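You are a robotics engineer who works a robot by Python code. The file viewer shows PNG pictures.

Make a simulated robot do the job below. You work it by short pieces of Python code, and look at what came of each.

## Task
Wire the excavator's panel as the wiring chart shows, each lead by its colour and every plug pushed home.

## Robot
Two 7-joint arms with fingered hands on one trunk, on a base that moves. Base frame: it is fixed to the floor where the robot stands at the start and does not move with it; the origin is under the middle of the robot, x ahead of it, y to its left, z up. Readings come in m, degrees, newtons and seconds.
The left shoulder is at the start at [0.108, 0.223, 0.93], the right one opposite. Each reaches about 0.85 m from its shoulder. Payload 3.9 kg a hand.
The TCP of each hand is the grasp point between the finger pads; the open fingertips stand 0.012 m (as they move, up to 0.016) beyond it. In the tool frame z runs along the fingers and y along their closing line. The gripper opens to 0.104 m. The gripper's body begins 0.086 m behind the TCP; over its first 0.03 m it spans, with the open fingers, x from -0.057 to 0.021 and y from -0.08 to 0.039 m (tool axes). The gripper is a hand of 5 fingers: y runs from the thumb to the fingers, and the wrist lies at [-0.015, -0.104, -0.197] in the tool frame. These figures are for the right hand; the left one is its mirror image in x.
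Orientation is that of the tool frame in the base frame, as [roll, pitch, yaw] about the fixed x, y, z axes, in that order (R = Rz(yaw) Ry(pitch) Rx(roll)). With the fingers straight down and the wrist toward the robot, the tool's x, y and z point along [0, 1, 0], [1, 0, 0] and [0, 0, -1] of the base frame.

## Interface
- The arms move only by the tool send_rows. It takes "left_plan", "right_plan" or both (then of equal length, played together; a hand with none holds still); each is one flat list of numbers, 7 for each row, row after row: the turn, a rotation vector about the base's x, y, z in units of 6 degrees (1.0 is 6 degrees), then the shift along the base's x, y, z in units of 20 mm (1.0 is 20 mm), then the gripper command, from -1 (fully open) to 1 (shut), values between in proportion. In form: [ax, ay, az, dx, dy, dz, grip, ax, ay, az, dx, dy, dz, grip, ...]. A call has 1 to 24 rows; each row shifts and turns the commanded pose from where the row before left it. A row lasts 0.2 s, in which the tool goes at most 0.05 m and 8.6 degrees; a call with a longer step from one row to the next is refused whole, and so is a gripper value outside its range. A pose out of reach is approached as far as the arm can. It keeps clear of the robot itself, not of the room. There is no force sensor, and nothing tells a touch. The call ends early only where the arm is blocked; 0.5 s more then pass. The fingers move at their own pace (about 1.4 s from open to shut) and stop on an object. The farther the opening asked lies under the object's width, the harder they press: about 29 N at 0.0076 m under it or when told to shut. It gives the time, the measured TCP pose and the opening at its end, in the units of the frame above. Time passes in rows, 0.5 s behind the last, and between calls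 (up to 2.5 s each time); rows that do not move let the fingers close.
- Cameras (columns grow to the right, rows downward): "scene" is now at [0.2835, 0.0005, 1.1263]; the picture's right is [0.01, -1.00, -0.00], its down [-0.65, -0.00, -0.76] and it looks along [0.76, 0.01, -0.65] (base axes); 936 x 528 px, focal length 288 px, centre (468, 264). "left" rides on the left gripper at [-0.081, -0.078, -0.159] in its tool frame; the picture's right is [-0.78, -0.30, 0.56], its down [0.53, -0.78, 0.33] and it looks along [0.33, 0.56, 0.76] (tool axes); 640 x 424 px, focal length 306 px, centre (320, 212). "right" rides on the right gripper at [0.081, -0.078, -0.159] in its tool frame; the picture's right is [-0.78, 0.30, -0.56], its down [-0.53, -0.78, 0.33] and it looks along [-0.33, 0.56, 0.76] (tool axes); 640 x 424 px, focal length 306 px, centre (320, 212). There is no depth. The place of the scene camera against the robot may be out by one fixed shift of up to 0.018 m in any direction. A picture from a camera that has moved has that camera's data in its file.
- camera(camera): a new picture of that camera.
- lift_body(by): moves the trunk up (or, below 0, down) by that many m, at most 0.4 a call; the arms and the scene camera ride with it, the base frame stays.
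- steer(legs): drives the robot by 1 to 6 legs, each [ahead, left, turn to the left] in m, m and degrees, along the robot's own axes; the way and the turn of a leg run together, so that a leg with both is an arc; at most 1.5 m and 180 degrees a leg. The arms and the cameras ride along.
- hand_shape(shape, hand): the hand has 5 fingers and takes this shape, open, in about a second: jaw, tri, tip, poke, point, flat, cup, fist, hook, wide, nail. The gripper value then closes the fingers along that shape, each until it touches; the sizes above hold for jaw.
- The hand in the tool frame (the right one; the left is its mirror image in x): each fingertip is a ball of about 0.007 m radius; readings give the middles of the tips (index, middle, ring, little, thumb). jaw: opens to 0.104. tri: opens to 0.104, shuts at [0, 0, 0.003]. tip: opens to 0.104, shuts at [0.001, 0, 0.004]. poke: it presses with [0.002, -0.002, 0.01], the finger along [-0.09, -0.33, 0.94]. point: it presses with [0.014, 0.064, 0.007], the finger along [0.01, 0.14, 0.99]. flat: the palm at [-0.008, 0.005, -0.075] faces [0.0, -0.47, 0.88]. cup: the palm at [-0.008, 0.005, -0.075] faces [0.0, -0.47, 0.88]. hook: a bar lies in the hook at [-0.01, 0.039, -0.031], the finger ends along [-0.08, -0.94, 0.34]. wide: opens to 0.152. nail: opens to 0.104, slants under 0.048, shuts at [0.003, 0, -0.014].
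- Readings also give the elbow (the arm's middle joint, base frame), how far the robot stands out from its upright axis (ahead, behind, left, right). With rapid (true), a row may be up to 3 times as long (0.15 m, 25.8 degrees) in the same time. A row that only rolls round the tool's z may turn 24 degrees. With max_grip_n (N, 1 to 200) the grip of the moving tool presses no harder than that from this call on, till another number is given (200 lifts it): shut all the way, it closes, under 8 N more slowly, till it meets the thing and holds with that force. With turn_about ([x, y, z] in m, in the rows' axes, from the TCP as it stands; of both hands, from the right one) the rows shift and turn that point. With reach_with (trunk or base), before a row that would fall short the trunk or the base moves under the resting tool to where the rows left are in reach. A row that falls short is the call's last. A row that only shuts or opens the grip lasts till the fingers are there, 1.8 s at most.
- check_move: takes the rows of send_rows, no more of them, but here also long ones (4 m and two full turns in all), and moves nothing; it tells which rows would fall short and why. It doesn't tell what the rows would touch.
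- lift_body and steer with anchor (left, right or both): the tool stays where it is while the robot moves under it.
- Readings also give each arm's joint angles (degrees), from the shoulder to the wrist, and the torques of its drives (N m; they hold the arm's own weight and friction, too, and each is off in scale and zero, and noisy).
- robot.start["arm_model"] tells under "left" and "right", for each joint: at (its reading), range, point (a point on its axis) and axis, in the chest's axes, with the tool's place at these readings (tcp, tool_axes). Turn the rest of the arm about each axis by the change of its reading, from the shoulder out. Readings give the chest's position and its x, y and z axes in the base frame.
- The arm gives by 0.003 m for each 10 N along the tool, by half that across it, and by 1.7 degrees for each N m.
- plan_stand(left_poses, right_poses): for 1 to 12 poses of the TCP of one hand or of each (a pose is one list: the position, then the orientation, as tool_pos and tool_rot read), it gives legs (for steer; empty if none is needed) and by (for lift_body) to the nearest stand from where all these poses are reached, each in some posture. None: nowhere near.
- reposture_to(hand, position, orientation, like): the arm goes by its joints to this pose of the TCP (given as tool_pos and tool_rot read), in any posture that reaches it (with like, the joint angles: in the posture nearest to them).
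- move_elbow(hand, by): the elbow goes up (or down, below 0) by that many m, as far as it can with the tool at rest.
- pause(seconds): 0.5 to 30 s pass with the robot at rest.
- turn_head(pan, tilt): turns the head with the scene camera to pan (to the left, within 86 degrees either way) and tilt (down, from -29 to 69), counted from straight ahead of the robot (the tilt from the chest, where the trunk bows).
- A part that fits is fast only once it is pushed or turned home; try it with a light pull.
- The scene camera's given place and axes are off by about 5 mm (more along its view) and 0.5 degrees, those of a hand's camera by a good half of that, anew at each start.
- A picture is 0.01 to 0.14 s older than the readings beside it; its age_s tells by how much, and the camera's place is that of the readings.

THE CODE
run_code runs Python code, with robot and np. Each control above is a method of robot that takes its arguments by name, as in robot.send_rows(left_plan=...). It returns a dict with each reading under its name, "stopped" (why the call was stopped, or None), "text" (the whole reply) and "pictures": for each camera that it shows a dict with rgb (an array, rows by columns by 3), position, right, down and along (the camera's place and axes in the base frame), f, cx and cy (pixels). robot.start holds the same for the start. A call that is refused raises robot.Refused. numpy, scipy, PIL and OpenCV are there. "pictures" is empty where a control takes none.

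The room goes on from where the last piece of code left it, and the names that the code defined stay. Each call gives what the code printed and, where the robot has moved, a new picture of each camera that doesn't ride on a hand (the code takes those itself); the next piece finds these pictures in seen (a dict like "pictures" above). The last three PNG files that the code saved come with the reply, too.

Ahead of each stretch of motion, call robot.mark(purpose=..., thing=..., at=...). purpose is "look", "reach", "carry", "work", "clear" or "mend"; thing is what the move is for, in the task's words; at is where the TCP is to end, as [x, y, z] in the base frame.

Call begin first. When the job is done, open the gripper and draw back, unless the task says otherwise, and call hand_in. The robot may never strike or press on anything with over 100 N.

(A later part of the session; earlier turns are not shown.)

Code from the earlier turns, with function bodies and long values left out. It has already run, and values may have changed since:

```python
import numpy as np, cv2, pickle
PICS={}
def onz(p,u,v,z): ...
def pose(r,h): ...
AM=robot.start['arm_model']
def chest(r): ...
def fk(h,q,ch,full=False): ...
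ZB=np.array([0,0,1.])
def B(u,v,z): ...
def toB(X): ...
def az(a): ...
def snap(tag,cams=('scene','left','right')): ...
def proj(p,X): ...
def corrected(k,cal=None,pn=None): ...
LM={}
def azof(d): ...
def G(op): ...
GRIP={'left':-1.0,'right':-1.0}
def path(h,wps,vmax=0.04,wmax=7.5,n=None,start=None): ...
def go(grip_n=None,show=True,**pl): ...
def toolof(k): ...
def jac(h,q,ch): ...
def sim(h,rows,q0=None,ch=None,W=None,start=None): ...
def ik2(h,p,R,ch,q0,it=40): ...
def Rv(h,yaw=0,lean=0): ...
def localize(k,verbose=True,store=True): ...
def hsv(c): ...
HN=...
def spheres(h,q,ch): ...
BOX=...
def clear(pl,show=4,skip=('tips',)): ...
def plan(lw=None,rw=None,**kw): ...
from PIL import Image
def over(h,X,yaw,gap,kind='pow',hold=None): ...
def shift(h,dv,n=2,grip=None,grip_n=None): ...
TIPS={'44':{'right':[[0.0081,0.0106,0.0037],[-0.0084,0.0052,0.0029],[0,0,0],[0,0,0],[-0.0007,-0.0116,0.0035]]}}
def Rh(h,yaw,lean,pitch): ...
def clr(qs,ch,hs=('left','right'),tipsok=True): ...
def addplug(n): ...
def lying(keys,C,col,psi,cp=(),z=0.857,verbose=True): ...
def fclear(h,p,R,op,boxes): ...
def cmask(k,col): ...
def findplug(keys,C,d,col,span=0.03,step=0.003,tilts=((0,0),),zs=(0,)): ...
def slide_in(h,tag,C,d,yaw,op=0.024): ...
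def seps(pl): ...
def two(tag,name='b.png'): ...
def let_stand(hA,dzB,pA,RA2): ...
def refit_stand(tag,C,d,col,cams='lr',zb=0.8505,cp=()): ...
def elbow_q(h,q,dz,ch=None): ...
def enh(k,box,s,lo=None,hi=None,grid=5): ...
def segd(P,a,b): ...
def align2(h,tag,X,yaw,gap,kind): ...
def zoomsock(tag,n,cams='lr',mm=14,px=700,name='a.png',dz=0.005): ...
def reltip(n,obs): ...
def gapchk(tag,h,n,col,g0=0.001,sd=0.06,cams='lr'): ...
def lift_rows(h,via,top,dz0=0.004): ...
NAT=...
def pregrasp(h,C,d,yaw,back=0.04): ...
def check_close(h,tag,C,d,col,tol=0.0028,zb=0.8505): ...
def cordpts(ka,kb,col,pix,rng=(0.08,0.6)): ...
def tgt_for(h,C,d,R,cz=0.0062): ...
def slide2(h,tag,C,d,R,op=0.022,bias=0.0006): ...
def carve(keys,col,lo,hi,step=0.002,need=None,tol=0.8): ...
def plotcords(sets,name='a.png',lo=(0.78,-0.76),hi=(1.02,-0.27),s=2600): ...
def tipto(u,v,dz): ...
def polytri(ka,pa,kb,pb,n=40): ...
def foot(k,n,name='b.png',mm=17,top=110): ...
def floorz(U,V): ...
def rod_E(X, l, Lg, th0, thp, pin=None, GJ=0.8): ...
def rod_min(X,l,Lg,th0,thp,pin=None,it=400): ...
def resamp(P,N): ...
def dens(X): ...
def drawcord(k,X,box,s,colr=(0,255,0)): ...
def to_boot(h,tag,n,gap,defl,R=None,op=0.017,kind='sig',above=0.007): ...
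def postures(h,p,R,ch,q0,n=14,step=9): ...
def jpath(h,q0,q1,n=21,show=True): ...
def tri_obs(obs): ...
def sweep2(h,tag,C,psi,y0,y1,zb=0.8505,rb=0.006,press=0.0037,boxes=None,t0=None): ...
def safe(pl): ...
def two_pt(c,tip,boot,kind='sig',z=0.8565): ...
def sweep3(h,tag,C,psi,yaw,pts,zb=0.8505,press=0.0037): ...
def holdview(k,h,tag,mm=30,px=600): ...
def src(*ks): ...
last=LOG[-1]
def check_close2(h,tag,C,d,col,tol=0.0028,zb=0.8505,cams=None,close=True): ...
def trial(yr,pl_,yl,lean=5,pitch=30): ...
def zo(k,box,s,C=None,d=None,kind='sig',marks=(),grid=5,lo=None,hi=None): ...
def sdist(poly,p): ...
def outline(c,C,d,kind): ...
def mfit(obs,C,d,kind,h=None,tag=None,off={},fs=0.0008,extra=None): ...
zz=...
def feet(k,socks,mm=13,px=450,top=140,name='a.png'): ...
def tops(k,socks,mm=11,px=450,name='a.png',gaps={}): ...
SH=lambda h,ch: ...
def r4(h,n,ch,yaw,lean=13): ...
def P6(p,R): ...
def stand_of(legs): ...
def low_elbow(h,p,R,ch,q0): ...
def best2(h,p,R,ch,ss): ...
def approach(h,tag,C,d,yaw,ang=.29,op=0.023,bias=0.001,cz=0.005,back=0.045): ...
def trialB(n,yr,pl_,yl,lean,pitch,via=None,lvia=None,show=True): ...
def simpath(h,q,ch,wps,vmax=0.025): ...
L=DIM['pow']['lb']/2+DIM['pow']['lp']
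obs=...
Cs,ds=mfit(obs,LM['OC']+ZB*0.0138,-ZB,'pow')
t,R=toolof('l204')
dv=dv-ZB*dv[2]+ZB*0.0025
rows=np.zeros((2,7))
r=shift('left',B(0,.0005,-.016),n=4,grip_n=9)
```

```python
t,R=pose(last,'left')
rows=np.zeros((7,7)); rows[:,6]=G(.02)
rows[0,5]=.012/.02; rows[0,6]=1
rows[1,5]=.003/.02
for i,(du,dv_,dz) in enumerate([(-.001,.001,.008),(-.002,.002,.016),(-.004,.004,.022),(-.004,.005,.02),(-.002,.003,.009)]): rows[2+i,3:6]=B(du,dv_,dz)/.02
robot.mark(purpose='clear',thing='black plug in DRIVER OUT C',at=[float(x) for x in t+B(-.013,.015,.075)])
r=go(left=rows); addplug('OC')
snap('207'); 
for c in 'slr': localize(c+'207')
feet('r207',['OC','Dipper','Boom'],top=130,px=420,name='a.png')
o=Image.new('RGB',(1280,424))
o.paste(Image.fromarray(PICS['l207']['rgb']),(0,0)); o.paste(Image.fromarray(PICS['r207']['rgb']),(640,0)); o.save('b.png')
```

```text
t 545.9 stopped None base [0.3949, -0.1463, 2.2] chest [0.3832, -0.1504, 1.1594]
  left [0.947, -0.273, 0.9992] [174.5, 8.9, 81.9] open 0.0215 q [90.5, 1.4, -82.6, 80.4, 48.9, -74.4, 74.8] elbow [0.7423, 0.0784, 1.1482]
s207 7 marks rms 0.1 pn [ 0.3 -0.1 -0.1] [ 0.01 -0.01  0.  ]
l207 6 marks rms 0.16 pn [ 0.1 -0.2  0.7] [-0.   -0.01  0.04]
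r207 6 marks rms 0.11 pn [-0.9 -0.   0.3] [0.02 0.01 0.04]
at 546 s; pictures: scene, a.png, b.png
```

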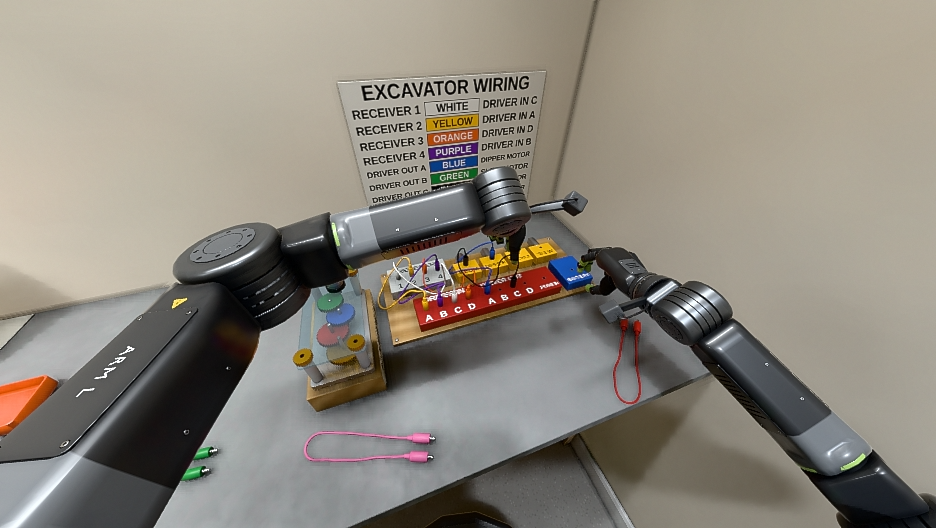

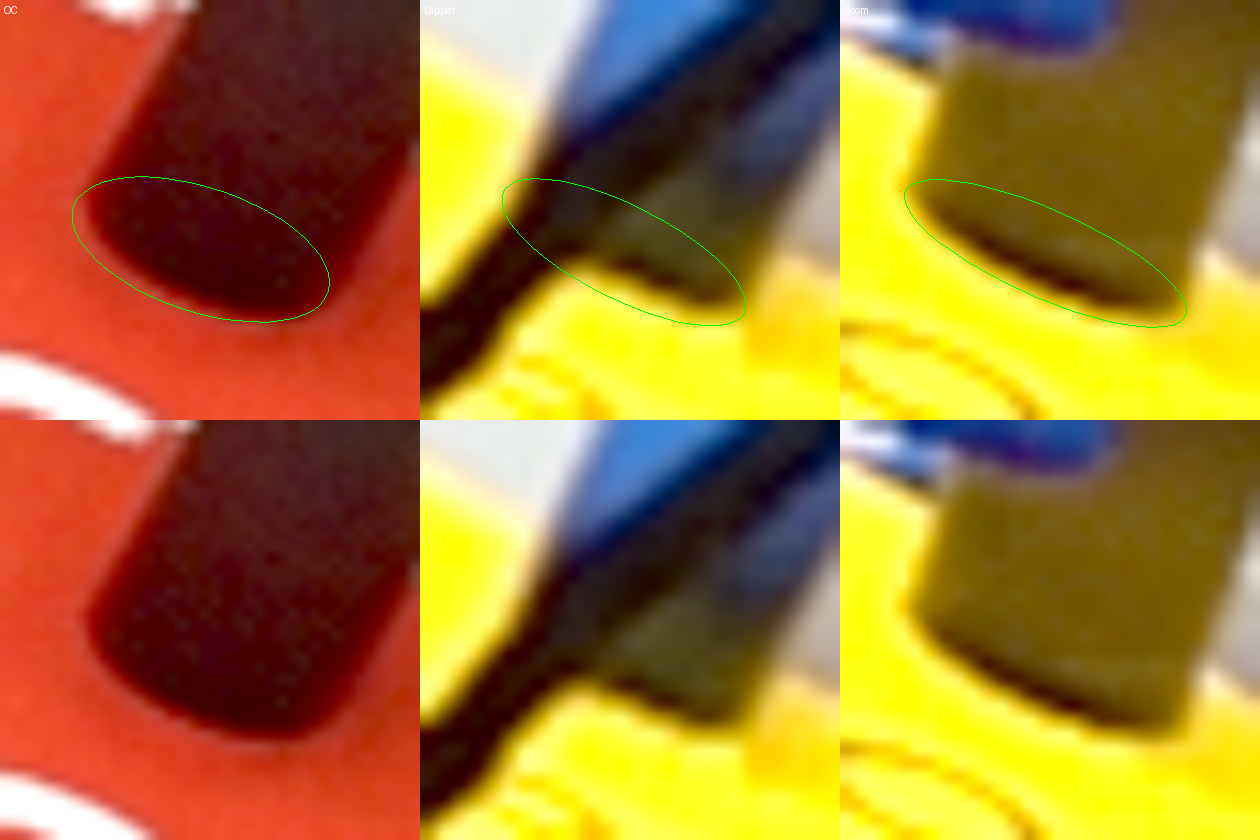

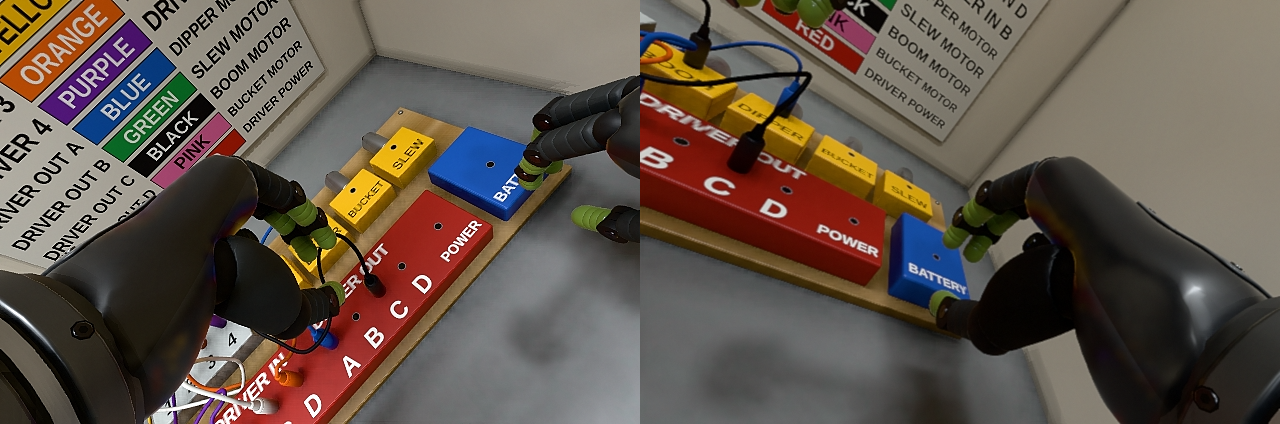

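```python
o=Image.new('RGB',(1700,1500))
o.paste(zo('s207',(395,420,445,475),14,grid=5),(0,0)); o.paste(zo('s207',(175,435,230,490),14),(720,0))
o.paste(zo('l207',(220,210,400,370),4.4),(0,780)); o.paste(zo('r207',(0,20,200,180),4.4),(800,780)); o.save('a.png')
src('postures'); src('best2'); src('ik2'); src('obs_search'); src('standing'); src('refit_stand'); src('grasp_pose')
```

```text
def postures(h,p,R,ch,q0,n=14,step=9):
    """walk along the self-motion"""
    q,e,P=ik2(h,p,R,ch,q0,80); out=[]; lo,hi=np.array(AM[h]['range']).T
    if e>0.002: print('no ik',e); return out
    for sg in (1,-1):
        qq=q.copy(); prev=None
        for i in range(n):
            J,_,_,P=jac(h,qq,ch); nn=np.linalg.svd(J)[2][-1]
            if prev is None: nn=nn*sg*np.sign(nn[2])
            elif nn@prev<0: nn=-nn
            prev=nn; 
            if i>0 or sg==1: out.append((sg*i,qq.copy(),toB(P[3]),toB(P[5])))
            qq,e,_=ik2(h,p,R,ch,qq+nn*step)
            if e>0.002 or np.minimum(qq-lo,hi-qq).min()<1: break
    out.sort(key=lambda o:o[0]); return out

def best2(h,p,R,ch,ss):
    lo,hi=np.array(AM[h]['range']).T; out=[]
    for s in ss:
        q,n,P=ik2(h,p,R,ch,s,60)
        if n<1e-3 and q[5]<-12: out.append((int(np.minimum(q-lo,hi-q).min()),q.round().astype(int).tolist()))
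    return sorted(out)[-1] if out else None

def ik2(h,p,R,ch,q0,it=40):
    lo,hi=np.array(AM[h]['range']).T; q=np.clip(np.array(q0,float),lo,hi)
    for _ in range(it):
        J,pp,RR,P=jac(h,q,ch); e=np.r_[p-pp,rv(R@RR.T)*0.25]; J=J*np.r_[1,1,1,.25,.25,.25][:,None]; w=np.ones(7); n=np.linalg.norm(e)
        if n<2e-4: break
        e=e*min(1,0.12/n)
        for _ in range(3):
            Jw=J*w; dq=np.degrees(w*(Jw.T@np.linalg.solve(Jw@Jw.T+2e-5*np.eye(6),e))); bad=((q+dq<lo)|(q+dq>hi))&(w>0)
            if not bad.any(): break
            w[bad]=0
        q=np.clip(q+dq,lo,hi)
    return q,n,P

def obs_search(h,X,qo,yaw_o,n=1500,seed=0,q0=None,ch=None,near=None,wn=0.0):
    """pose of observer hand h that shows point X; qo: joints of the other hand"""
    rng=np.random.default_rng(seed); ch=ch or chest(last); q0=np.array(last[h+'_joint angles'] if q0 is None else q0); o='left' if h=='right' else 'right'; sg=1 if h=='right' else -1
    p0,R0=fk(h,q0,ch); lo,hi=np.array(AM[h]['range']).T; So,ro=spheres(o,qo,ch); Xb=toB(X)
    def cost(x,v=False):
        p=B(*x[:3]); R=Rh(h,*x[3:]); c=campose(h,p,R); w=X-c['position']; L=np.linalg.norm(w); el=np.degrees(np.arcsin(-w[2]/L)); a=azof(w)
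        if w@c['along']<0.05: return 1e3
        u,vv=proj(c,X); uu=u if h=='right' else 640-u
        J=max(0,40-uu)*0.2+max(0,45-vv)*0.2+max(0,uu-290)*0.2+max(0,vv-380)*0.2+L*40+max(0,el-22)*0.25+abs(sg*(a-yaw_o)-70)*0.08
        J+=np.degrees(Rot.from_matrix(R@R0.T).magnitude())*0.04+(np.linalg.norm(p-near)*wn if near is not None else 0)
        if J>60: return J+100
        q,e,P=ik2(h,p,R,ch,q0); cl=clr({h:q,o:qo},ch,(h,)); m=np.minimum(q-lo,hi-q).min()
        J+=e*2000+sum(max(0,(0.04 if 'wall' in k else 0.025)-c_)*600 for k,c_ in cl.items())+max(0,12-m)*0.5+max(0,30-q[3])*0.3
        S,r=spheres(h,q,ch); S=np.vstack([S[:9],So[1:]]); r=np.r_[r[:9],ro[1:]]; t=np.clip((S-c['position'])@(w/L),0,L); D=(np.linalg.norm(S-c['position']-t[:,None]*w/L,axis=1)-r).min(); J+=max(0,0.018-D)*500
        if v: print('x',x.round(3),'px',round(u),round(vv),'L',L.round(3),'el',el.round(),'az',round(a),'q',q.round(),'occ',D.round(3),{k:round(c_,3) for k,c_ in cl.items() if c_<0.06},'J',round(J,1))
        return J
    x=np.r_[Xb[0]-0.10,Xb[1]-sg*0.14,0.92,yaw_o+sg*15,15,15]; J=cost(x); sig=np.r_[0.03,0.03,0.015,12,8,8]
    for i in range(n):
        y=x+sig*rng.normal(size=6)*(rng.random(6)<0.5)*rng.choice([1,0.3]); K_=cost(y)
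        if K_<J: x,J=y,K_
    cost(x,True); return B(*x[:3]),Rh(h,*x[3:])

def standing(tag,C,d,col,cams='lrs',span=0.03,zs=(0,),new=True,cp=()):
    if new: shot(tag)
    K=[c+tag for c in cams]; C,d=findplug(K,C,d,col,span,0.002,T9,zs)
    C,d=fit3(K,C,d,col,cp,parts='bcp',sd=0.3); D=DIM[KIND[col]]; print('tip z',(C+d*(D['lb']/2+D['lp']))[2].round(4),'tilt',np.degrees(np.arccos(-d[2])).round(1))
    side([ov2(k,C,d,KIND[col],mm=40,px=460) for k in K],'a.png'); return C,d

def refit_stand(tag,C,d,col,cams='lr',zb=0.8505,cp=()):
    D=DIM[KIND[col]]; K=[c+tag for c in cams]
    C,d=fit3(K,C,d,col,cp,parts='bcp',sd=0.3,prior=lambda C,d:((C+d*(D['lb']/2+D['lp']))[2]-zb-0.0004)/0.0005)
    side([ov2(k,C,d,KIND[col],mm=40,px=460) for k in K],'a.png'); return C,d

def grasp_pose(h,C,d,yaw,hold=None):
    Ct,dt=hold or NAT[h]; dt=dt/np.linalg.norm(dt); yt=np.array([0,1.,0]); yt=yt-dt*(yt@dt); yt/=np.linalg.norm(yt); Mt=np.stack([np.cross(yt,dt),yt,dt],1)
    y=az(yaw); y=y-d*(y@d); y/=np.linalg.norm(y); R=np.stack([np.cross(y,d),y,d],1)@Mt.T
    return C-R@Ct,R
at 546 s; pictures: a.png
```

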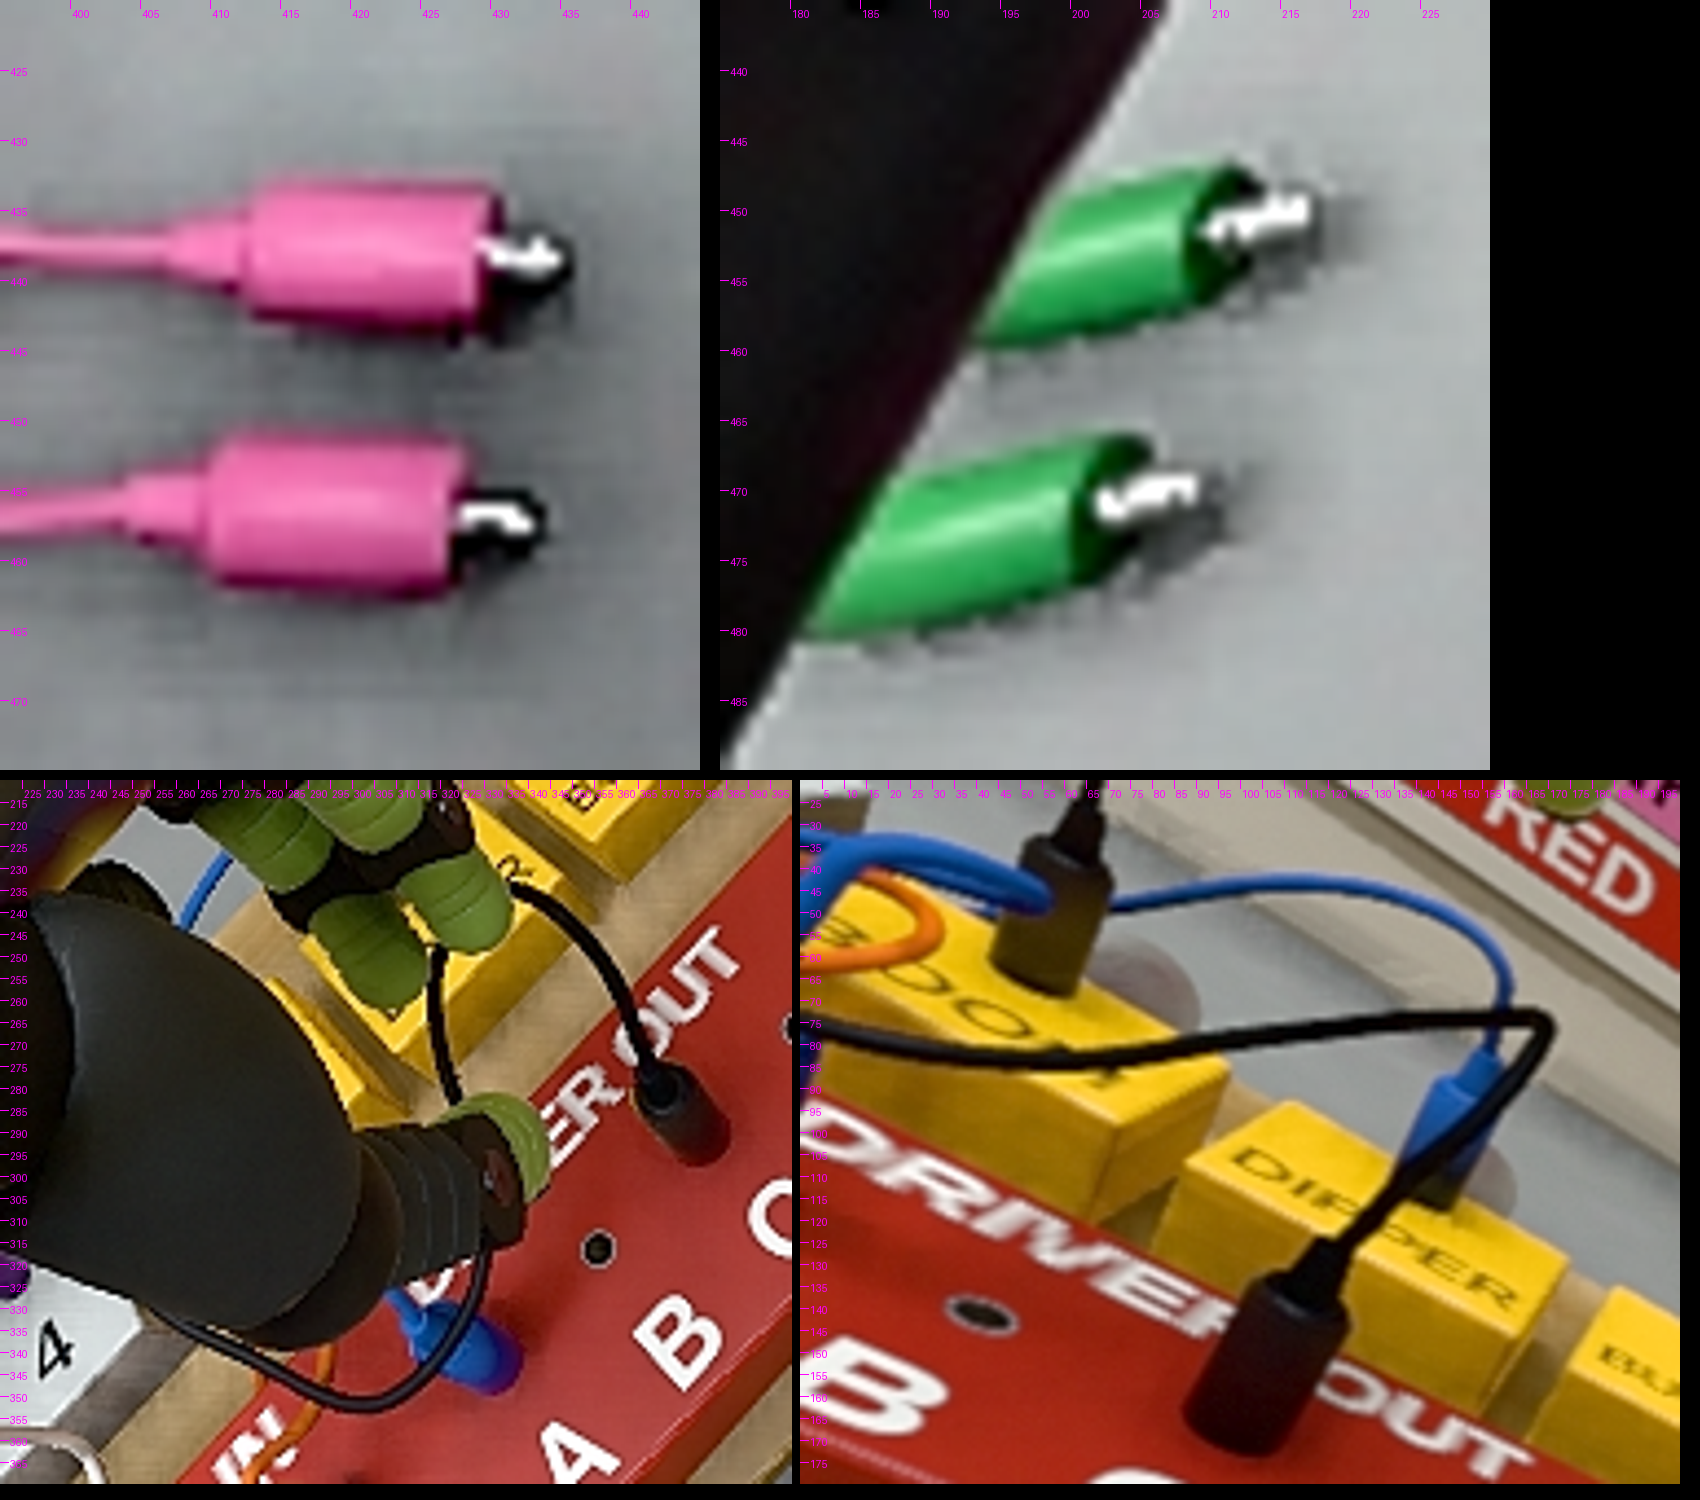

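```python
c=corrected('s207')
p1,dp1=two_pt(c,(435.7,438.7),(406.8,437.7),'pow',0.857); p2,dp2=two_pt(c,(433.8,457.3),(404,456.3),'pow',0.857)
print(toB(p1).round(4),azof(dp1),toB(p2).round(4),azof(dp2))
p1,dp1=lying(['s207'],p1,'pink',azof(dp1)); p2,dp2=lying(['s207'],p2,'pink',azof(dp2))
print(azof(dp1),azof(dp2),np.linalg.norm(p1-p2))
g1,dg1=lying(['s198'],B(.707,.039,.857),'green',-99); g2,dg2=lying(['s198'],B(.682,.045,.857),'green',-99); print(azof(dg1),azof(dg2))
polytri('l207',[(335,234),(345,238),(355,248),(361,262),(320,250),(319,265),(323,283),(330,316),(327,332),(318,345),(302,352),(285,347),(260,333)],'r207',[(122,125),(140,108),(160,90),(169,78),(165,73),(140,74),(110,78),(80,82),(55,84),(25,81),(0,75)])
ch=chest(last)
for h in('left','right'):
    lo,hi=np.array(AM[h]['range']).T; print(h,AM[h]['range'])
    for nm,C,ps in(('p1',p1,azof(dp1)),('p2',p2,azof(dp2))):
        for yaw in (ps+90,ps-90):
            R=Rv(h,yaw,0); p=np.r_[C[:2],.8575]
            ss=[last[h+'_joint angles']]+[lo+(hi-lo)*np.random.default_rng(i).random(7) for i in range(25)]
            print(h,nm,round(yaw),best2(h,p,R,ch,ss))
```

```text
length 0.0463 0.0455
length 0.0457 0.0455
[ 0.6078 -0.2826  0.857 ] -112.35229399074093 [ 0.5841 -0.2731  0.857 ] -112.23506863720993
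fit n [42] rms 0.62 C [ 0.6089 -0.2824  0.8569] d [-0.344 -0.939  0.002] sd mm [0.22 0.32 0.5 ] deg [1.1 1. ]
fit n [45] rms 0.75 C [ 0.5846 -0.2726  0.8569] d [-0.457 -0.89   0.002] sd mm [0.2  0.33 0.5 ] deg [0.9 1. ]
-110.1412359990332 -117.17875877712494 0.026176097715515458
fit n [40] rms 0.62 C [0.7052 0.0385 0.8571] d [-0.157 -0.988 -0.006] sd mm [0.21 0.53 0.49] deg [1.  0.9]
fit n [42] rms 0.61 C [0.6798 0.0427 0.857 ] d [-0.16  -0.987 -0.002] sd mm [0.19 0.52 0.49] deg [1.  0.9]
-99.01387139246444 -99.21272932865742
(335, 234) [[0.8645, -0.5676, 0.0705], [0.867, -0.5678, 0.0672]]
(345, 238) [[0.8517, -0.57, 0.0744]]
(355, 248) [[0.8344, -0.5685, 0.0809], [0.8419, -0.5694, 0.069]]
(361, 262) [[0.8237, -0.5636, 0.0795], [0.8385, -0.5649, 0.0534]]
(320, 250) [[0.8755, -0.549, 0.0562], [0.921, -0.5477, -0.0049]]
(319, 265) [[0.8722, -0.5384, 0.0466]]
(323, 283) [[0.8604, -0.5292, 0.0402]]
(330, 316) [[0.8373, -0.5136, 0.034]]
(327, 332) [[0.8308, -0.5025, 0.0315]]
(318, 345) []
(302, 352) []
(285, 347) []
(260, 333) []
left [[-66.0, 170.0], [-23.0, 147.0], [-147.0, 147.0], [2.0, 144.0], [-164.0, 164.0], [-115.0, 115.0], [-172.0, 172.0]]
left p1 -20 None
left p1 -200 (23, [80, 22, -94, 105, 112, -92, -101])
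left p2 -27 None
left p2 -207 (24, [82, 20, -98, 110, 113, -90, -103])
right [[-66.0, 170.0], [-23.0, 147.0], [-147.0, 147.0], [2.0, 144.0], [-164.0, 164.0], [-115.0, 115.0], [-172.0, 172.0]]
right p1 -20 (13, [92, -5, -112, 126, 52, -101, 139])
right p1 -200 (27, [78, 7, -92, 93, 112, -87, -90])
right p2 -27 (6, [90, -10, -110, 126, 57, -108, 149])
right p2 -207 (25, [69, 9, -83, 100, 103, -89, -78])
at 546 s; pictures: none, as the robot has not moved
```

```python
h='left'; lo,hi=np.array(AM[h]['range']).T
ss=[last[h+'_joint angles']]+[lo+(hi-lo)*np.random.default_rng(i).random(7) for i in range(12)]+[[90,-10,-110,126,57,-108,149],[30,60,-40,135,0,-60,90]]
for dz in (0,0.06,0.11):
    ch2=(ch[0]+ZB*dz,ch[1])
    for yaw,lean,pitch in[(-20,0,0),(-12,0,0),(-12,-5,-5)]:
        print(dz,yaw,lean,pitch,best2(h,np.r_[p1[:2],.8575],Rh(h,yaw,lean,pitch),ch2,ss))
o=Image.new('RGB',(1600,1000)); o.paste(zo('s197',(355,270,445,360),8.8),(0,0)); o.paste(zo('s207',(285,315,395,420),7.2),(800,0)); o.save('a.png')
```

```text
0 -20 0 0 None
0 -12 0 0 (1, [125, -12, -138, 143, 49, -68, 168])
0 -12 -5 -5 (4, [97, 13, -117, 139, 52, -96, 133])
0.06 -20 0 0 (5, [95, 8, -135, 138, 29, -88, 141])
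0.06 -12 0 0 (7, [91, 8, -131, 137, 33, -94, 144])
0.06 -12 -5 -5 (10, [92, 9, -126, 134, 42, -92, 136])
0.11 -20 0 0 (12, [63, 26, -116, 131, 10, -95, 111])
0.11 -12 0 0 (13, [63, 23, -115, 130, 13, -101, 119])
0.11 -12 -5 -5 (13, [87, 7, -133, 128, 36, -88, 139])
at 546 s; pictures: a.png
```

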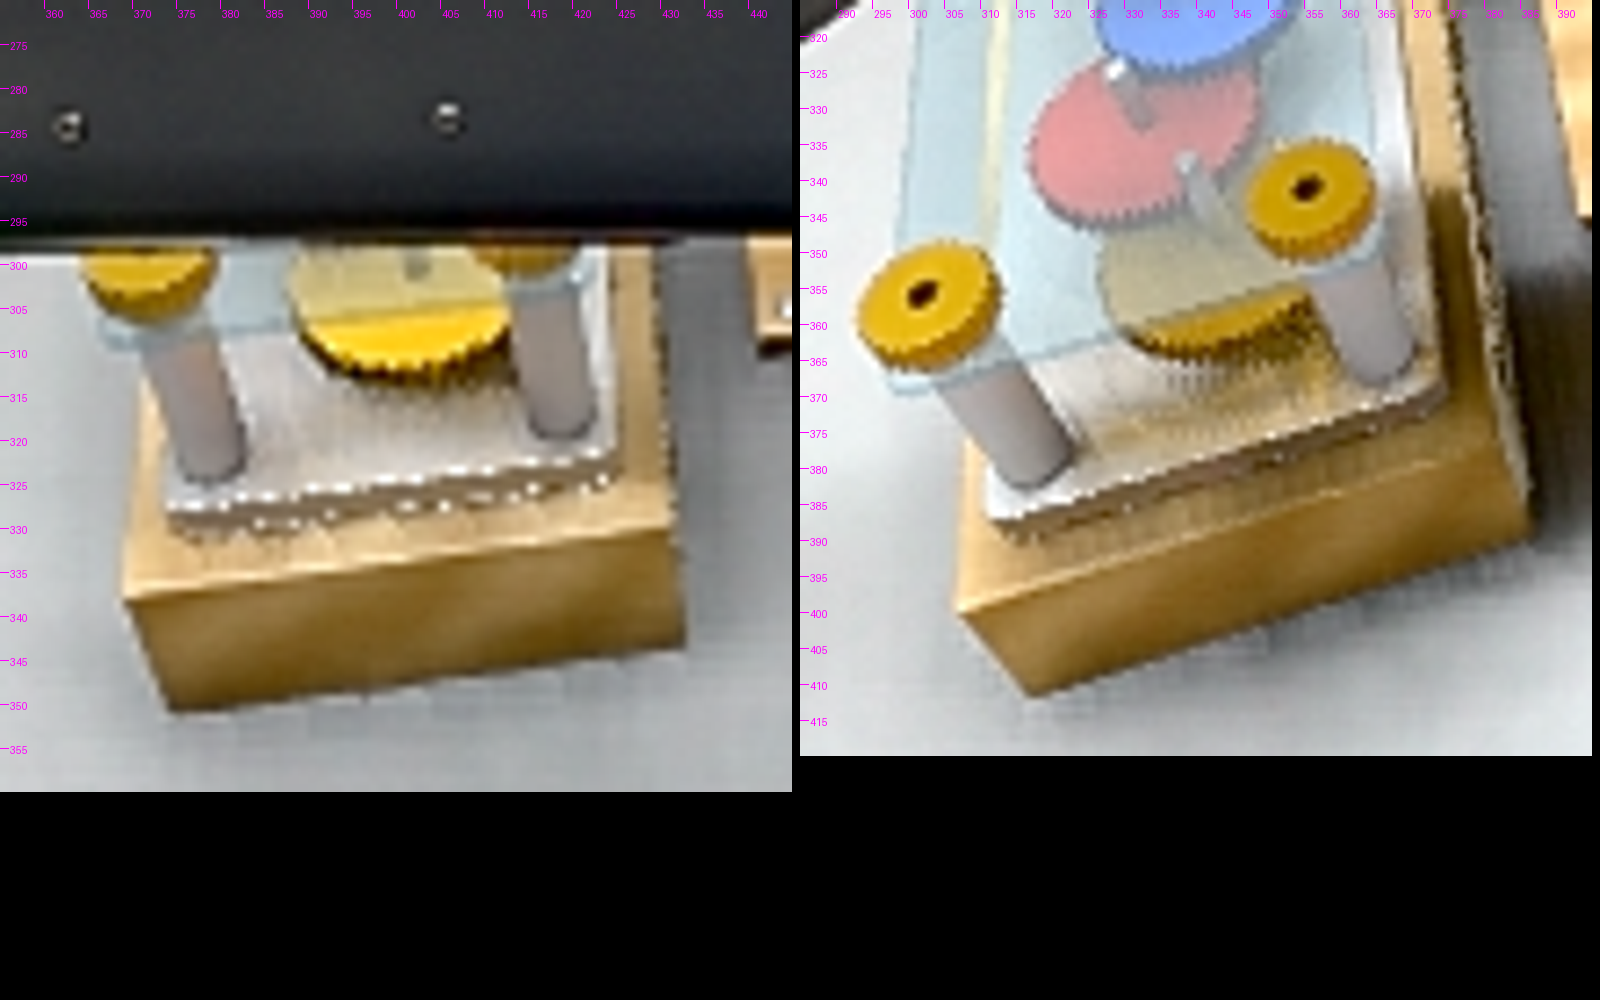

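```python
c=corrected('s207')
for nm,uv,z in[('knobR',(355.5,341),.987),('knobL',(302,355.7),.987),('baseFR',(386.5,389.5),.8505),('baseFL',(317.5,412),.8505)]: print(nm,toB(onz(c,*uv,z)).round(4))
tri_obs([('s197',420.5,302),('s207',366,350.5)]); tri_obs([('s197',366,310),('s207',297.3,369.5)])
for k in ('s196','s198','s199','s204'):
    print(k,proj(corrected(k),onz(c,355.5,341,.987)).round(1))
o=Image.new('RGB',(1600,900)); o.paste(zo('s196',(360,225,440,315),10,marks=[onz(c,355.5,341,.987),onz(c,302,355.7,.987)]),(0,0)); o.paste(zo('s207',(520,175,600,235),10),(800,0)); o.save('a.png')
```

```text
knobR [ 0.7299 -0.2224  0.987 ]
knobL [ 0.7314 -0.1468  0.987 ]
baseFR [ 0.7103 -0.2417  0.8505]
baseFL [ 0.7124 -0.1247  0.8505]
[ 0.7255 -0.2308  0.9637] [('s197', [0.81, 0.49]), ('s207', [-1.04, -0.4])]
[ 0.7343 -0.1286  0.9537] [('s197', [-0.11, -0.08]), ('s207', [0.15, 0.07])]
s196 [414.9 292.3]
s198 [355.7 340.5]
s199 [355.5 341. ]
s204 [355.3 340.1]
at 546 s; pictures: a.png
```

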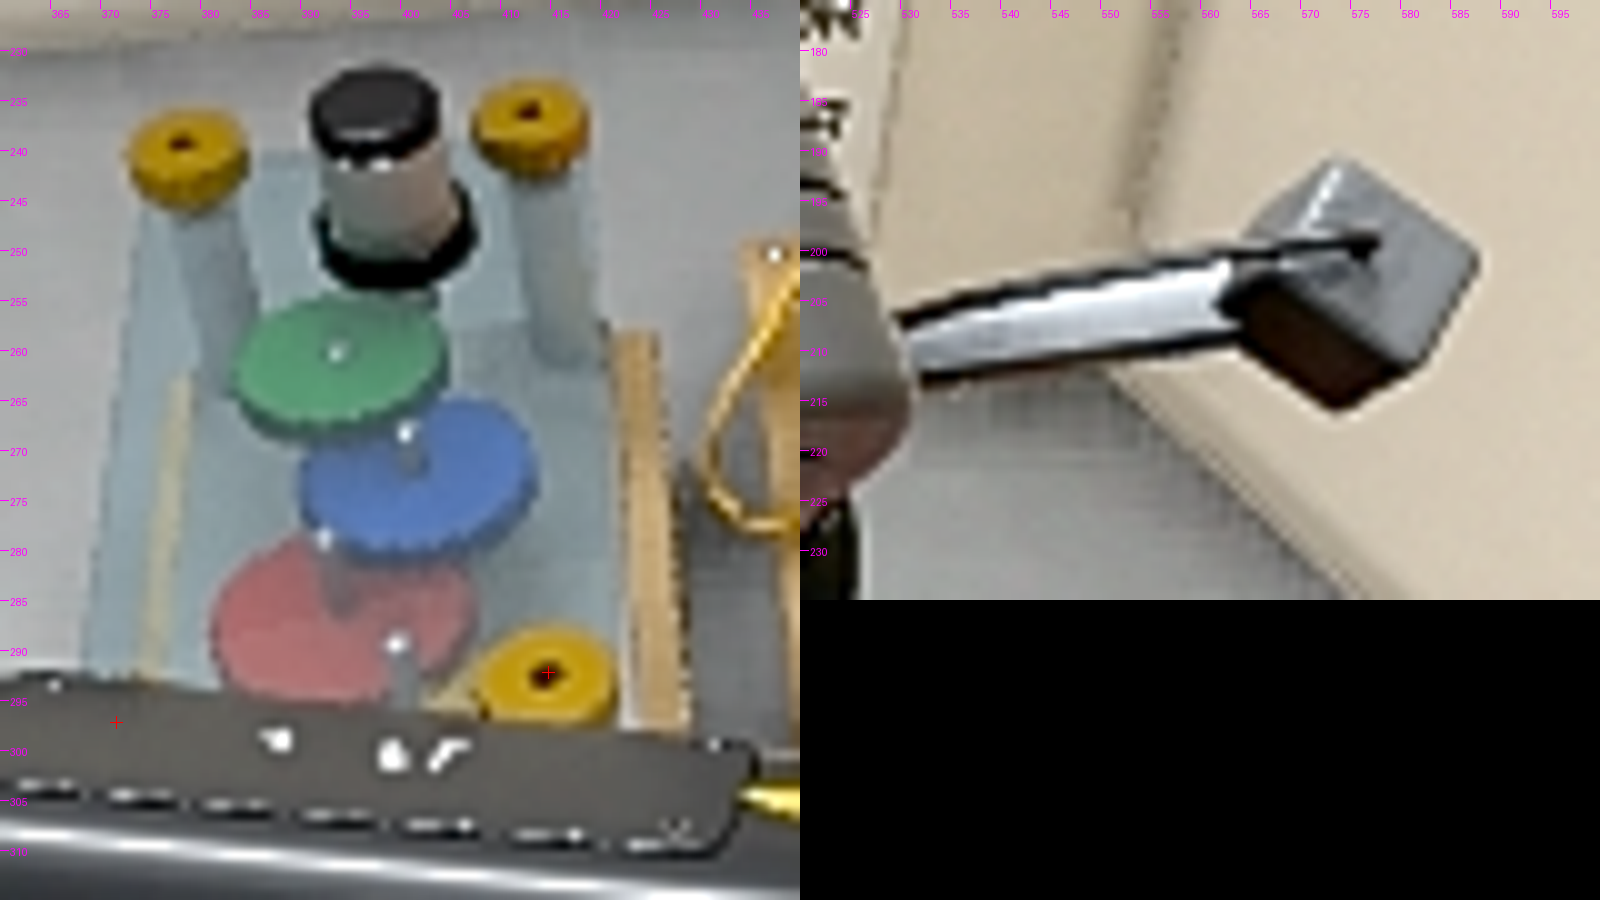

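```python
psi=-115.; yw=psi-90
BOX['gear']=([0.722,-0.236,0.85],[0.93,-0.13,0.987]); BOX['gearbase']=([0.71,-0.243,0.85],[0.935,-0.123,0.90])
Rr=Rv('left',yw,0); n=az(psi-90); hov=p2+az(psi)*(-.024)+n*(-.0118)-Rr@np.array([0,-.018,0]); hov[2]=.888
print(toB(hov).round(4))
lw=[(B(.745,-.48,1.01),Rh('left',-75,3,3),G(.022)),(B(.655,-.37,.985),Rh('left',-140,0,0),G(.022)),(hov+B(0.003,-.01,.03),Rh('left',yw+8,0,0),G(.022)),(hov,Rr,G(.022),.012)]
pl=plan(lw=lw,vmax=0.03,wmax=8); clear(pl,8); safe(pl)
for o_ in sim('left',pl['left'])[::3]: print(o_[0].round(),o_[1].round(2),o_[2].round(2))
```

```text
[ 0.5891 -0.2483  0.888 ]
left 26 q [  72.   25.  -81.  115.  110. -104.  -95.] elbow end [ 0.72 -0.01  1.05] minV -0.14 minZ 1.052 wrist [ 0.68 -0.31  1.09] err 0.0 margin 11.0
[(0.037, 'l:gear', 25, 'fa2'), (0.056, 'l:pOC', 0, 'tips'), (0.065, 'l:pOA', 0, 'tips'), (0.081, 'l:bench', 25, 'mcp')]
[(0.037, 'l:gear', 25, 'fa2'), (0.056, 'l:pOC', 0, 'tips'), (0.065, 'l:pOA', 0, 'tips'), (0.081, 'l:bench', 25, 'mcp'), (0.088, 'l:gearbase', 25, 'thumb'), (0.091, 'l:pID', 2, 'tips'), (0.095, 'arms', 9, ('fing', 'cam')), (0.11, 'l:pIC', 4, 'tips')]
safe
[ 91.   3. -82.  83.  50. -73.  71.] [ 0.73 -0.14  1.15] [ 0.73 -0.44  1.18]
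[ 91.  11. -81.  92.  62. -65.  49.] [ 0.74 -0.1   1.15] [ 0.73 -0.39  1.19]
[ 90.  17. -78.  97.  77. -62.  22.] [ 0.74 -0.06  1.14] [ 0.74 -0.36  1.2 ]
[ 87.  21. -75. 100.  92. -64.  -6.] [ 0.74 -0.04  1.13] [ 0.75 -0.33  1.2 ]
[ 84.  23. -73. 102. 104. -72. -30.] [ 0.74 -0.03  1.12] [ 0.75 -0.32  1.19]
[ 81.  24. -72. 104. 112. -81. -50.] [ 0.74 -0.02  1.1 ] [ 0.74 -0.31  1.18]
[ 78.  26. -73. 110. 116. -91. -68.] [ 0.73 -0.01  1.09] [ 0.72 -0.3   1.15]
[  75.   27.  -77.  115.  115. -100.  -84.] [ 0.73 -0.    1.07] [ 0.69 -0.3   1.12]
[  72.   26.  -80.  116.  111. -103.  -94.] [ 0.72 -0.01  1.05] [ 0.68 -0.3   1.09]
at 546 s; pictures: scene
```

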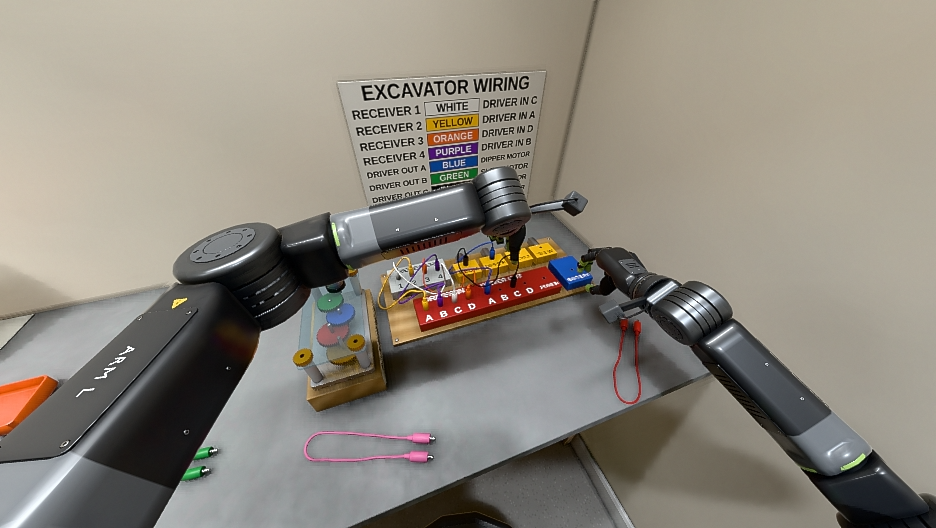

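```python
def selfcam(h,q,ch):
    X,rr=spheres(h,q,ch); p,R,P,A=fk(h,q,ch,True); E,W=P[3],P[5]; out=[]
    for i in (HN.index('cam'),HN.index('bracket')):
        t=np.clip((X[i]-W)@(E-W)/((E-W)@(E-W)),0.2,1); out.append(np.linalg.norm(X[i]-W-t*(E-W))-rr[i]-0.045)
    return min(out)
def seq(qs,ch,steps,vmax=0.025):
    qs=dict(qs)
    for nm,lw,rw in steps:
        O={}
        st={h:fk(h,qs[h],ch) for h in qs}; W=dict(left=lw,right=rw)
        n=max(len(path(h,W[h],start=st[h],vmax=vmax)) for h in W if W[h])
        for h in W:
            O[h]=[x[0] for x in sim(h,path(h,W[h],start=st[h],n=n,vmax=vmax),q0=qs[h],ch=ch)] if W[h] else [qs[h]]*n
        best={}
        for a,b in zip(O['left'],O['right']):
            for k,v in clr(dict(left=a,right=b),ch).items():
                if 'bench' in k or 'panel' in k: continue
                best[k]=min(best.get(k,9),v)
        print('##',nm,n,[(k,round(float(v),3)) for k,v in sorted(best.items(),key=lambda kv:kv[1])[:3]])
        for h in W:
            if not W[h]: continue
            lo,hi=np.array(AM[h]['range']).T; E=np.array([toB(jac(h,q,ch)[3][3]) for q in O[h]]); qs[h]=O[h][-1]
            print('   ',h,qs[h].round().astype(int).tolist(),'mg',int(min(np.minimum(q-lo,hi-q).min() for q in O[h])),'q6max',int(max(q[5] for q in O[h])),'err',np.linalg.norm(fk(h,qs[h],ch)[0]-W[h][-1][0]).round(3),'E',E[-1].round(2),'minV',E[:,1].min().round(3),'minZ',E[:,2].min().round(2),'selfcam',round(min(selfcam(h,q,ch) for q in O[h]),3))
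    return qs
q0={h:np.array(last[h+'_joint angles']) for h in('left','right')}
ch=chest(last); chU=(ch[0]+ZB*0.10,ch[1])
def cycle(pk,yw,far,near,dV=-.06,dy=-8,yn=-24,via=None):
    pR,RR=over('right',LM[far],-12,0.0,'pow',NAT['right']); pL,RL=over('left',LM[near],yn,0.0,'pow',NAT['left'])
    return [('pick',(via or [])+[(np.r_[pk[:2],.90],Rv('left',yw,0)),(np.r_[pk[:2],.8575],Rv('left',yw,0))],None),
     ('top',[(np.r_[pk[:2],.95],Rv('left',yw,0)),(B(.66,-.28+dV/2,1.2),Rv('left',-22,0)),(B(.765,-.325+dV,1.196),Rv('left',-25+dy,0))],[(B(.728,-.465+dV,.915),Rh('right',3+dy,16,2))]),
     ('grasp',None,[(B(.72,-.35+dV,.879),Rh('right',3+dy,15,3))]),
     ('seesaw',[(B(.735,-.31+dV,1.10),Rv('left',-28+dy,0)),(B(.70,-.322+dV,.98),Rv('left',-22+dy,0)),(B(.695,-.338+dV,.877),Rv('left',-18+dy,0))],[(B(.725,-.425+dV,.90),Rh('right',3+dy,15,3)),(B(.725,-.49+dV,.99),Rh('right',dy,14,8)),(B(.70,-.485+dV,1.14),Rh('right',dy,13,18))]),
     ('grasp2',[(B(.69,-.375+dV,.879),Rh('left',15+dy,19,4))],None),
     ('far',[(B(.77,toB(LM[far])[1]+.13,.935),Rh('left',-12,10,22))],[(B(.80,toB(LM[far])[1],1.08),Rh('right',-10,13,10)),(pR,RR)]),
     ('near',[(pL+ZB*.05,RL),(pL,RL)],[(pR+ZB*.06,RR),(B(.757,toB(LM[near])[1]-.135,.936),Rh('right',-10,2,32))])]
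qa=seq(q0,chU,cycle(p1,-20,'Bucket','OD',via=[(B(.70,-.40,1.05),Rv('left',-22,4))]))
print(); qb=seq(qa,chU,cycle(g1,-9,'Slew','OB',via=[(B(.72,-.40,1.05),Rv('left',-22,4)),(B(.66,-.1,1.04),Rv('left',-15,0))]))
```

```text
## pick 19 [('rwallR', 0.036), ('lgearbase', 0.054), ('lgear', 0.06)]
    left [66, 25, -117, 133, 12, -96, 113] mg 2 q6max -76 err 0.0 E [ 0.71 -0.    1.11] minV -0.14 minZ 1.11 selfcam 0.062
## top 21 [('rwallR', 0.037), ('rpOC', 0.047), ('rpOA', 0.056)]
    left [96, 21, -68, 108, 65, -97, 64] mg 0 q6max -96 err 0.0 E [ 0.74 -0.04  1.28] minV -0.04 minZ 1.11 selfcam 0.056
    right [21, 37, -28, 116, 36, -69, 35] mg 22 q6max -48 err 0.0 E [ 0.34 -0.69  1.01] minV -0.74 minZ 1.01 selfcam 0.061
## grasp 6 [('rpOA', 0.048), ('rpOC', 0.051), ('rpID', 0.052)]
    right [18, 23, -40, 118, 14, -72, 43] mg 25 q6max -69 err 0.0 E [ 0.36 -0.62  0.96] minV -0.685 minZ 0.96 selfcam 0.062
## seesaw 15 [('arms', 0.035), ('rwallR', 0.037), ('rpOA', 0.049)]
    left [64, 17, -96, 111, 22, -85, 88] mg 18 q6max -84 err 0.0 E [ 0.7  -0.05  1.1 ] minV -0.052 minZ 1.1 selfcam 0.062
    right [39, 44, -16, 139, 46, -90, 46] mg 4 q6max -69 err 0.0 E [ 0.39 -0.74  1.07] minV -0.74 minZ 0.97 selfcam 0.059
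## grasp2 7 [('lgear', 0.029), ('rwallR', 0.037), ('lpIC', 0.081)]
    left [52, 9, -91, 107, 4, -98, 119] mg 17 q6max -86 err 0.0 E [ 0.66 -0.08  1.04] minV -0.084 minZ 1.04 selfcam 0.062
## far 16 [('lgear', 0.028), ('rwallR', 0.036), ('lpOA', 0.037)]
    left [65, 5, -95, 96, 2, -86, 103] mg 17 q6max -86 err 0.0 E [ 0.7  -0.12  1.11] minV -0.122 minZ 1.05 selfcam 0.062
    right [53, 20, -32, 59, 39, -56, 15] mg 7 q6max -56 err 0.0 E [ 0.51 -0.65  1.07] minV -0.741 minZ 1.07 selfcam 0.055
## near 12 [('arms', -0.021), ('lpOC', 0.005), ('lpOA', 0.031)]
    left [70, -8, -85, 57, 34, -55, 73] mg 14 q6max -54 err 0.0 E [ 0.68 -0.19  1.14] minV -0.194 minZ 1.11 selfcam 0.07
    right [5, 48, -11, 107, 22, -29, 29] mg 37 q6max -28 err 0.0 E [ 0.26 -0.72  1.04] minV -0.722 minZ 1.03 selfcam 0.055

## pick 34 [('lpOC', -0.003), ('lgear', 0.025), ('lpOA', 0.033)]
    left [-10, -5, 43, 130, 26, -85, -30] mg 0 q6max -58 err 0.0 E [ 0.35 -0.05  0.94] minV -0.183 minZ 0.93 selfcam 0.005
## top 28 [('rpOC', 0.046), ('rwallR', 0.053), ('rpOA', 0.056)]
    left [96, 21, -68, 108, 65, -97, 64] mg 0 q6max -88 err 0.0 E [ 0.74 -0.04  1.28] minV -0.047 minZ 0.93 selfcam 0.01
    right [21, 38, -29, 116, 36, -68, 35] mg 27 q6max -29 err 0.0 E [ 0.34 -0.69  1.01] minV -0.724 minZ 1.01 selfcam 0.062
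## grasp 6 [('rpOA', 0.048), ('rpOC', 0.051), ('rpID', 0.052)]
    right [18, 23, -40, 118, 14, -72, 44] mg 25 q6max -68 err 0.0 E [ 0.36 -0.62  0.97] minV -0.687 minZ 0.97 selfcam 0.062
## seesaw 15 [('arms', 0.035), ('rwallR', 0.036), ('rpOA', 0.049)]
    left [64, 17, -96, 111, 22, -85, 89] mg 19 q6max -84 err 0.0 E [ 0.7  -0.05  1.1 ] minV -0.053 minZ 1.1 selfcam 0.062
    right [39, 45, -16, 139, 46, -90, 47] mg 4 q6max -68 err 0.0 E [ 0.39 -0.74  1.08] minV -0.741 minZ 0.97 selfcam 0.06
## grasp2 7 [('lgear', 0.029), ('rwallR', 0.036), ('lpIC', 0.081)]
    left [52, 9, -91, 107, 4, -98, 120] mg 17 q6max -86 err 0.0 E [ 0.66 -0.08  1.04] minV -0.085 minZ 1.04 selfcam 0.062
## far 18 [('arms', 0.017), ('rwallR', 0.022), ('lgear', 0.026)]
    left [66, -8, -95, 79, 4, -82, 102] mg 15 q6max -81 err 0.0 E [ 0.67 -0.19  1.11] minV -0.189 minZ 1.05 selfcam 0.062
    right [57, 22, -28, 47, 47, -54, 1] mg 7 q6max -53 err 0.0 E [ 0.52 -0.66  1.09] minV -0.755 minZ 1.08 selfcam 0.05
## near 11 [('lpOA', 0.005), ('lpOC', 0.009), ('arms', 0.017)]
    left [69, 5, -86, 74, 33, -58, 76] mg 17 q6max -58 err 0.0 E [ 0.71 -0.12  1.13] minV -0.179 minZ 1.12 selfcam 0.071
    right [3, 38, -11, 114, 12, -37, 29] mg 29 q6max -37 err 0.0 E [ 0.27 -0.68  1.  ] minV -0.701 minZ 1.0 selfcam 0.05
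at 546 s; pictures: none, as the robot has not moved
```

```python
h='left'; lo,hi=np.array(AM[h]['range']).T
for nm,chx in(('U',chU),('N',ch)):
  for yw in(-9,):
    p=np.r_[g1[:2],.8575]; R=Rv(h,yw,0); seen_=[]
    for i in range(60):
        q,e,P=ik2(h,p,R,chx,lo+(hi-lo)*np.random.default_rng(i).random(7),60)
        if e<1e-3 and q[5]<0 and all(np.abs(q-s).max()>12 for s in seen_): seen_.append(q)
    for q in sorted(seen_,key=lambda q:q[2]): print(nm,yw,q.round().astype(int).tolist(),'mg',int(np.minimum(q-lo,hi-q).min()),toB(jac(h,q,chx)[3][3]).round(2),round(selfcam(h,q,chx),3))
```

```text
U -9 [98, 97, -145, 130, 5, -40, 85] mg 2 [0.47 0.27 1.24] 0.072
U -9 [80, 95, -129, 130, 3, -40, 89] mg 13 [0.48 0.27 1.25] 0.072
U -9 [27, 94, -78, 130, -1, -40, 97] mg 13 [0.5  0.26 1.26] 0.072
U -9 [-12, 96, -41, 130, -5, -40, 104] mg 13 [0.52 0.26 1.28] 0.072
U -9 [-54, 122, -17, 130, -25, -48, 146] mg 12 [0.64 0.18 1.34] 0.064
U -9 [-45, 54, 18, 130, 26, -49, 39] mg 13 [0.36 0.24 1.12] 0.066
U -9 [-39, 41, 20, 130, 30, -56, 23] mg 13 [0.33 0.2  1.06] 0.059
U -9 [-28, 19, 28, 130, 32, -70, -2] mg 13 [0.31 0.1  0.99] 0.044
U -9 [5, -18, 57, 130, 18, -93, -49] mg 5 [ 0.41 -0.14  0.94] -0.004
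U -9 [67, -21, 117, 130, -14, -96, -113] mg 1 [ 0.66 -0.22  1.11] -0.026
U -9 [165, 83, 141, 130, -5, -40, 105] mg 5 [0.52 0.26 1.28] 0.072
N -9 [121, 120, -136, 141, 42, -58, 41] mg 2 [0.37 0.26 1.07] 0.065
N -9 [104, 113, -126, 141, 39, -51, 51] mg 2 [0.39 0.27 1.12] 0.069
N -9 [83, 109, -110, 141, 34, -46, 61] mg 2 [0.41 0.28 1.17] 0.071
N -9 [5, 115, -49, 141, 7, -34, 105] mg 2 [0.5  0.24 1.29] 0.071
N -9 [-10, 123, -41, 141, -6, -34, 125] mg 2 [0.54 0.21 1.32] 0.069
N -9 [-24, 133, -36, 141, -22, -38, 148] mg 2 [0.59 0.16 1.34] 0.064
N -9 [-31, 38, 36, 141, 43, -79, 17] mg 2 [0.35 0.18 0.94] 0.049
N -9 [-58, 60, 43, 141, 42, -59, 40] mg 2 [0.37 0.26 1.07] 0.065
N -9 [73, -21, 102, 141, -29, -107, -109] mg 1 [ 0.67 -0.23  1.05] -0.044
N -9 [88, -17, 113, 141, -36, -99, -122] mg 2 [ 0.7  -0.21  1.12] -0.02
N -9 [131, 18, 141, 141, -42, -59, -168] mg 2 [ 0.69 -0.01  1.34] 0.042
N -9 [147, 37, 144, 141, -32, -44, 166] mg 2 [0.63 0.1  1.36] 0.058
at 546 s; pictures: none, as the robot has not moved
```

```python
PL,RL_=pose(last,'left'); PR,RR_=pose(last,'right')
qU=seq(q0,chU,[('anchor',[(PL,RL_)],[(PR,RR_)])])
st=[('pick',[(B(.72,-.42,.985),Rv('left',-22,4)),(B(.63,-.29,.91),Rv('left',-20,0)),(B(.622,-.26,.888),Rv('left',-20,0)),(np.r_[p1[:2],.8575],Rv('left',-20,0))],None)]
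q1=seq(qU,chU,st)
for via in ([(B(.615,-.285,.89),Rv('left',-20,0)),(B(.66,-.32,1.02),Rv('left',-24,0)),(B(.72,-.36,1.2),Rv('left',-30,0)),(B(.765,-.385,1.196),Rv('left',-33,0))],):
    q2=seq(q1,chU,[('top',via,[(B(.728,-.525,.915),Rh('right',-5,16,2))])])
q3=seq(qa,chU,[('toG',[(B(.80,-.55,1.04),Rv('left',-22,4)),(B(.80,-.25,1.10),Rv('left',-15,0)),(B(.79,-.02,1.06),Rv('left',-9,0)),(B(.74,.05,.95),Rv('left',-9,0)),(np.r_[g1[:2],.8575],Rv('left',-9,0))],None)])
```

```text
## anchor 6 [('rwallR', 0.04), ('lpOC', 0.052), ('lpOA', 0.064)]
    left [81, 1, -89, 78, 40, -67, 79] mg 24 q6max -66 err 0.0 E [ 0.72 -0.15  1.19] minV -0.149 minZ 1.19 selfcam 0.071
    right [4, 43, -11, 111, 16, -34, 31] mg 24 q6max -33 err 0.0 E [ 0.26 -0.7   1.02] minV -0.737 minZ 1.02 selfcam 0.064
## pick 18 [('lgearbase', 0.043), ('lgear', 0.045), ('lpOC', 0.055)]
    left [64, 26, -115, 133, 11, -97, 111] mg 5 q6max -68 err 0.0 E [0.7 0.  1.1] minV -0.14 minZ 1.1 selfcam 0.064
## top 18 [('rpOC', 0.046), ('lgear', 0.05), ('lgearbase', 0.054)]
    left [99, 22, -72, 108, 68, -93, 65] mg 4 q6max -93 err 0.0 E [ 0.74 -0.03  1.3 ] minV -0.033 minZ 1.11 selfcam 0.063
    right [20, 37, -27, 116, 36, -69, 34] mg 26 q6max -35 err 0.0 E [ 0.34 -0.69  1.01] minV -0.709 minZ 1.01 selfcam 0.061
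## toG 38 [('lpOC', 0.003), ('lpOA', 0.042), ('rwallR', 0.055)]
    left [59, 94, -109, 130, 1, -40, 93] mg 8 q6max -37 err 0.0 E [0.49 0.27 1.26] minV -0.193 minZ 1.14 selfcam 0.064
at 546 s; pictures: none, as the robot has not moved
```

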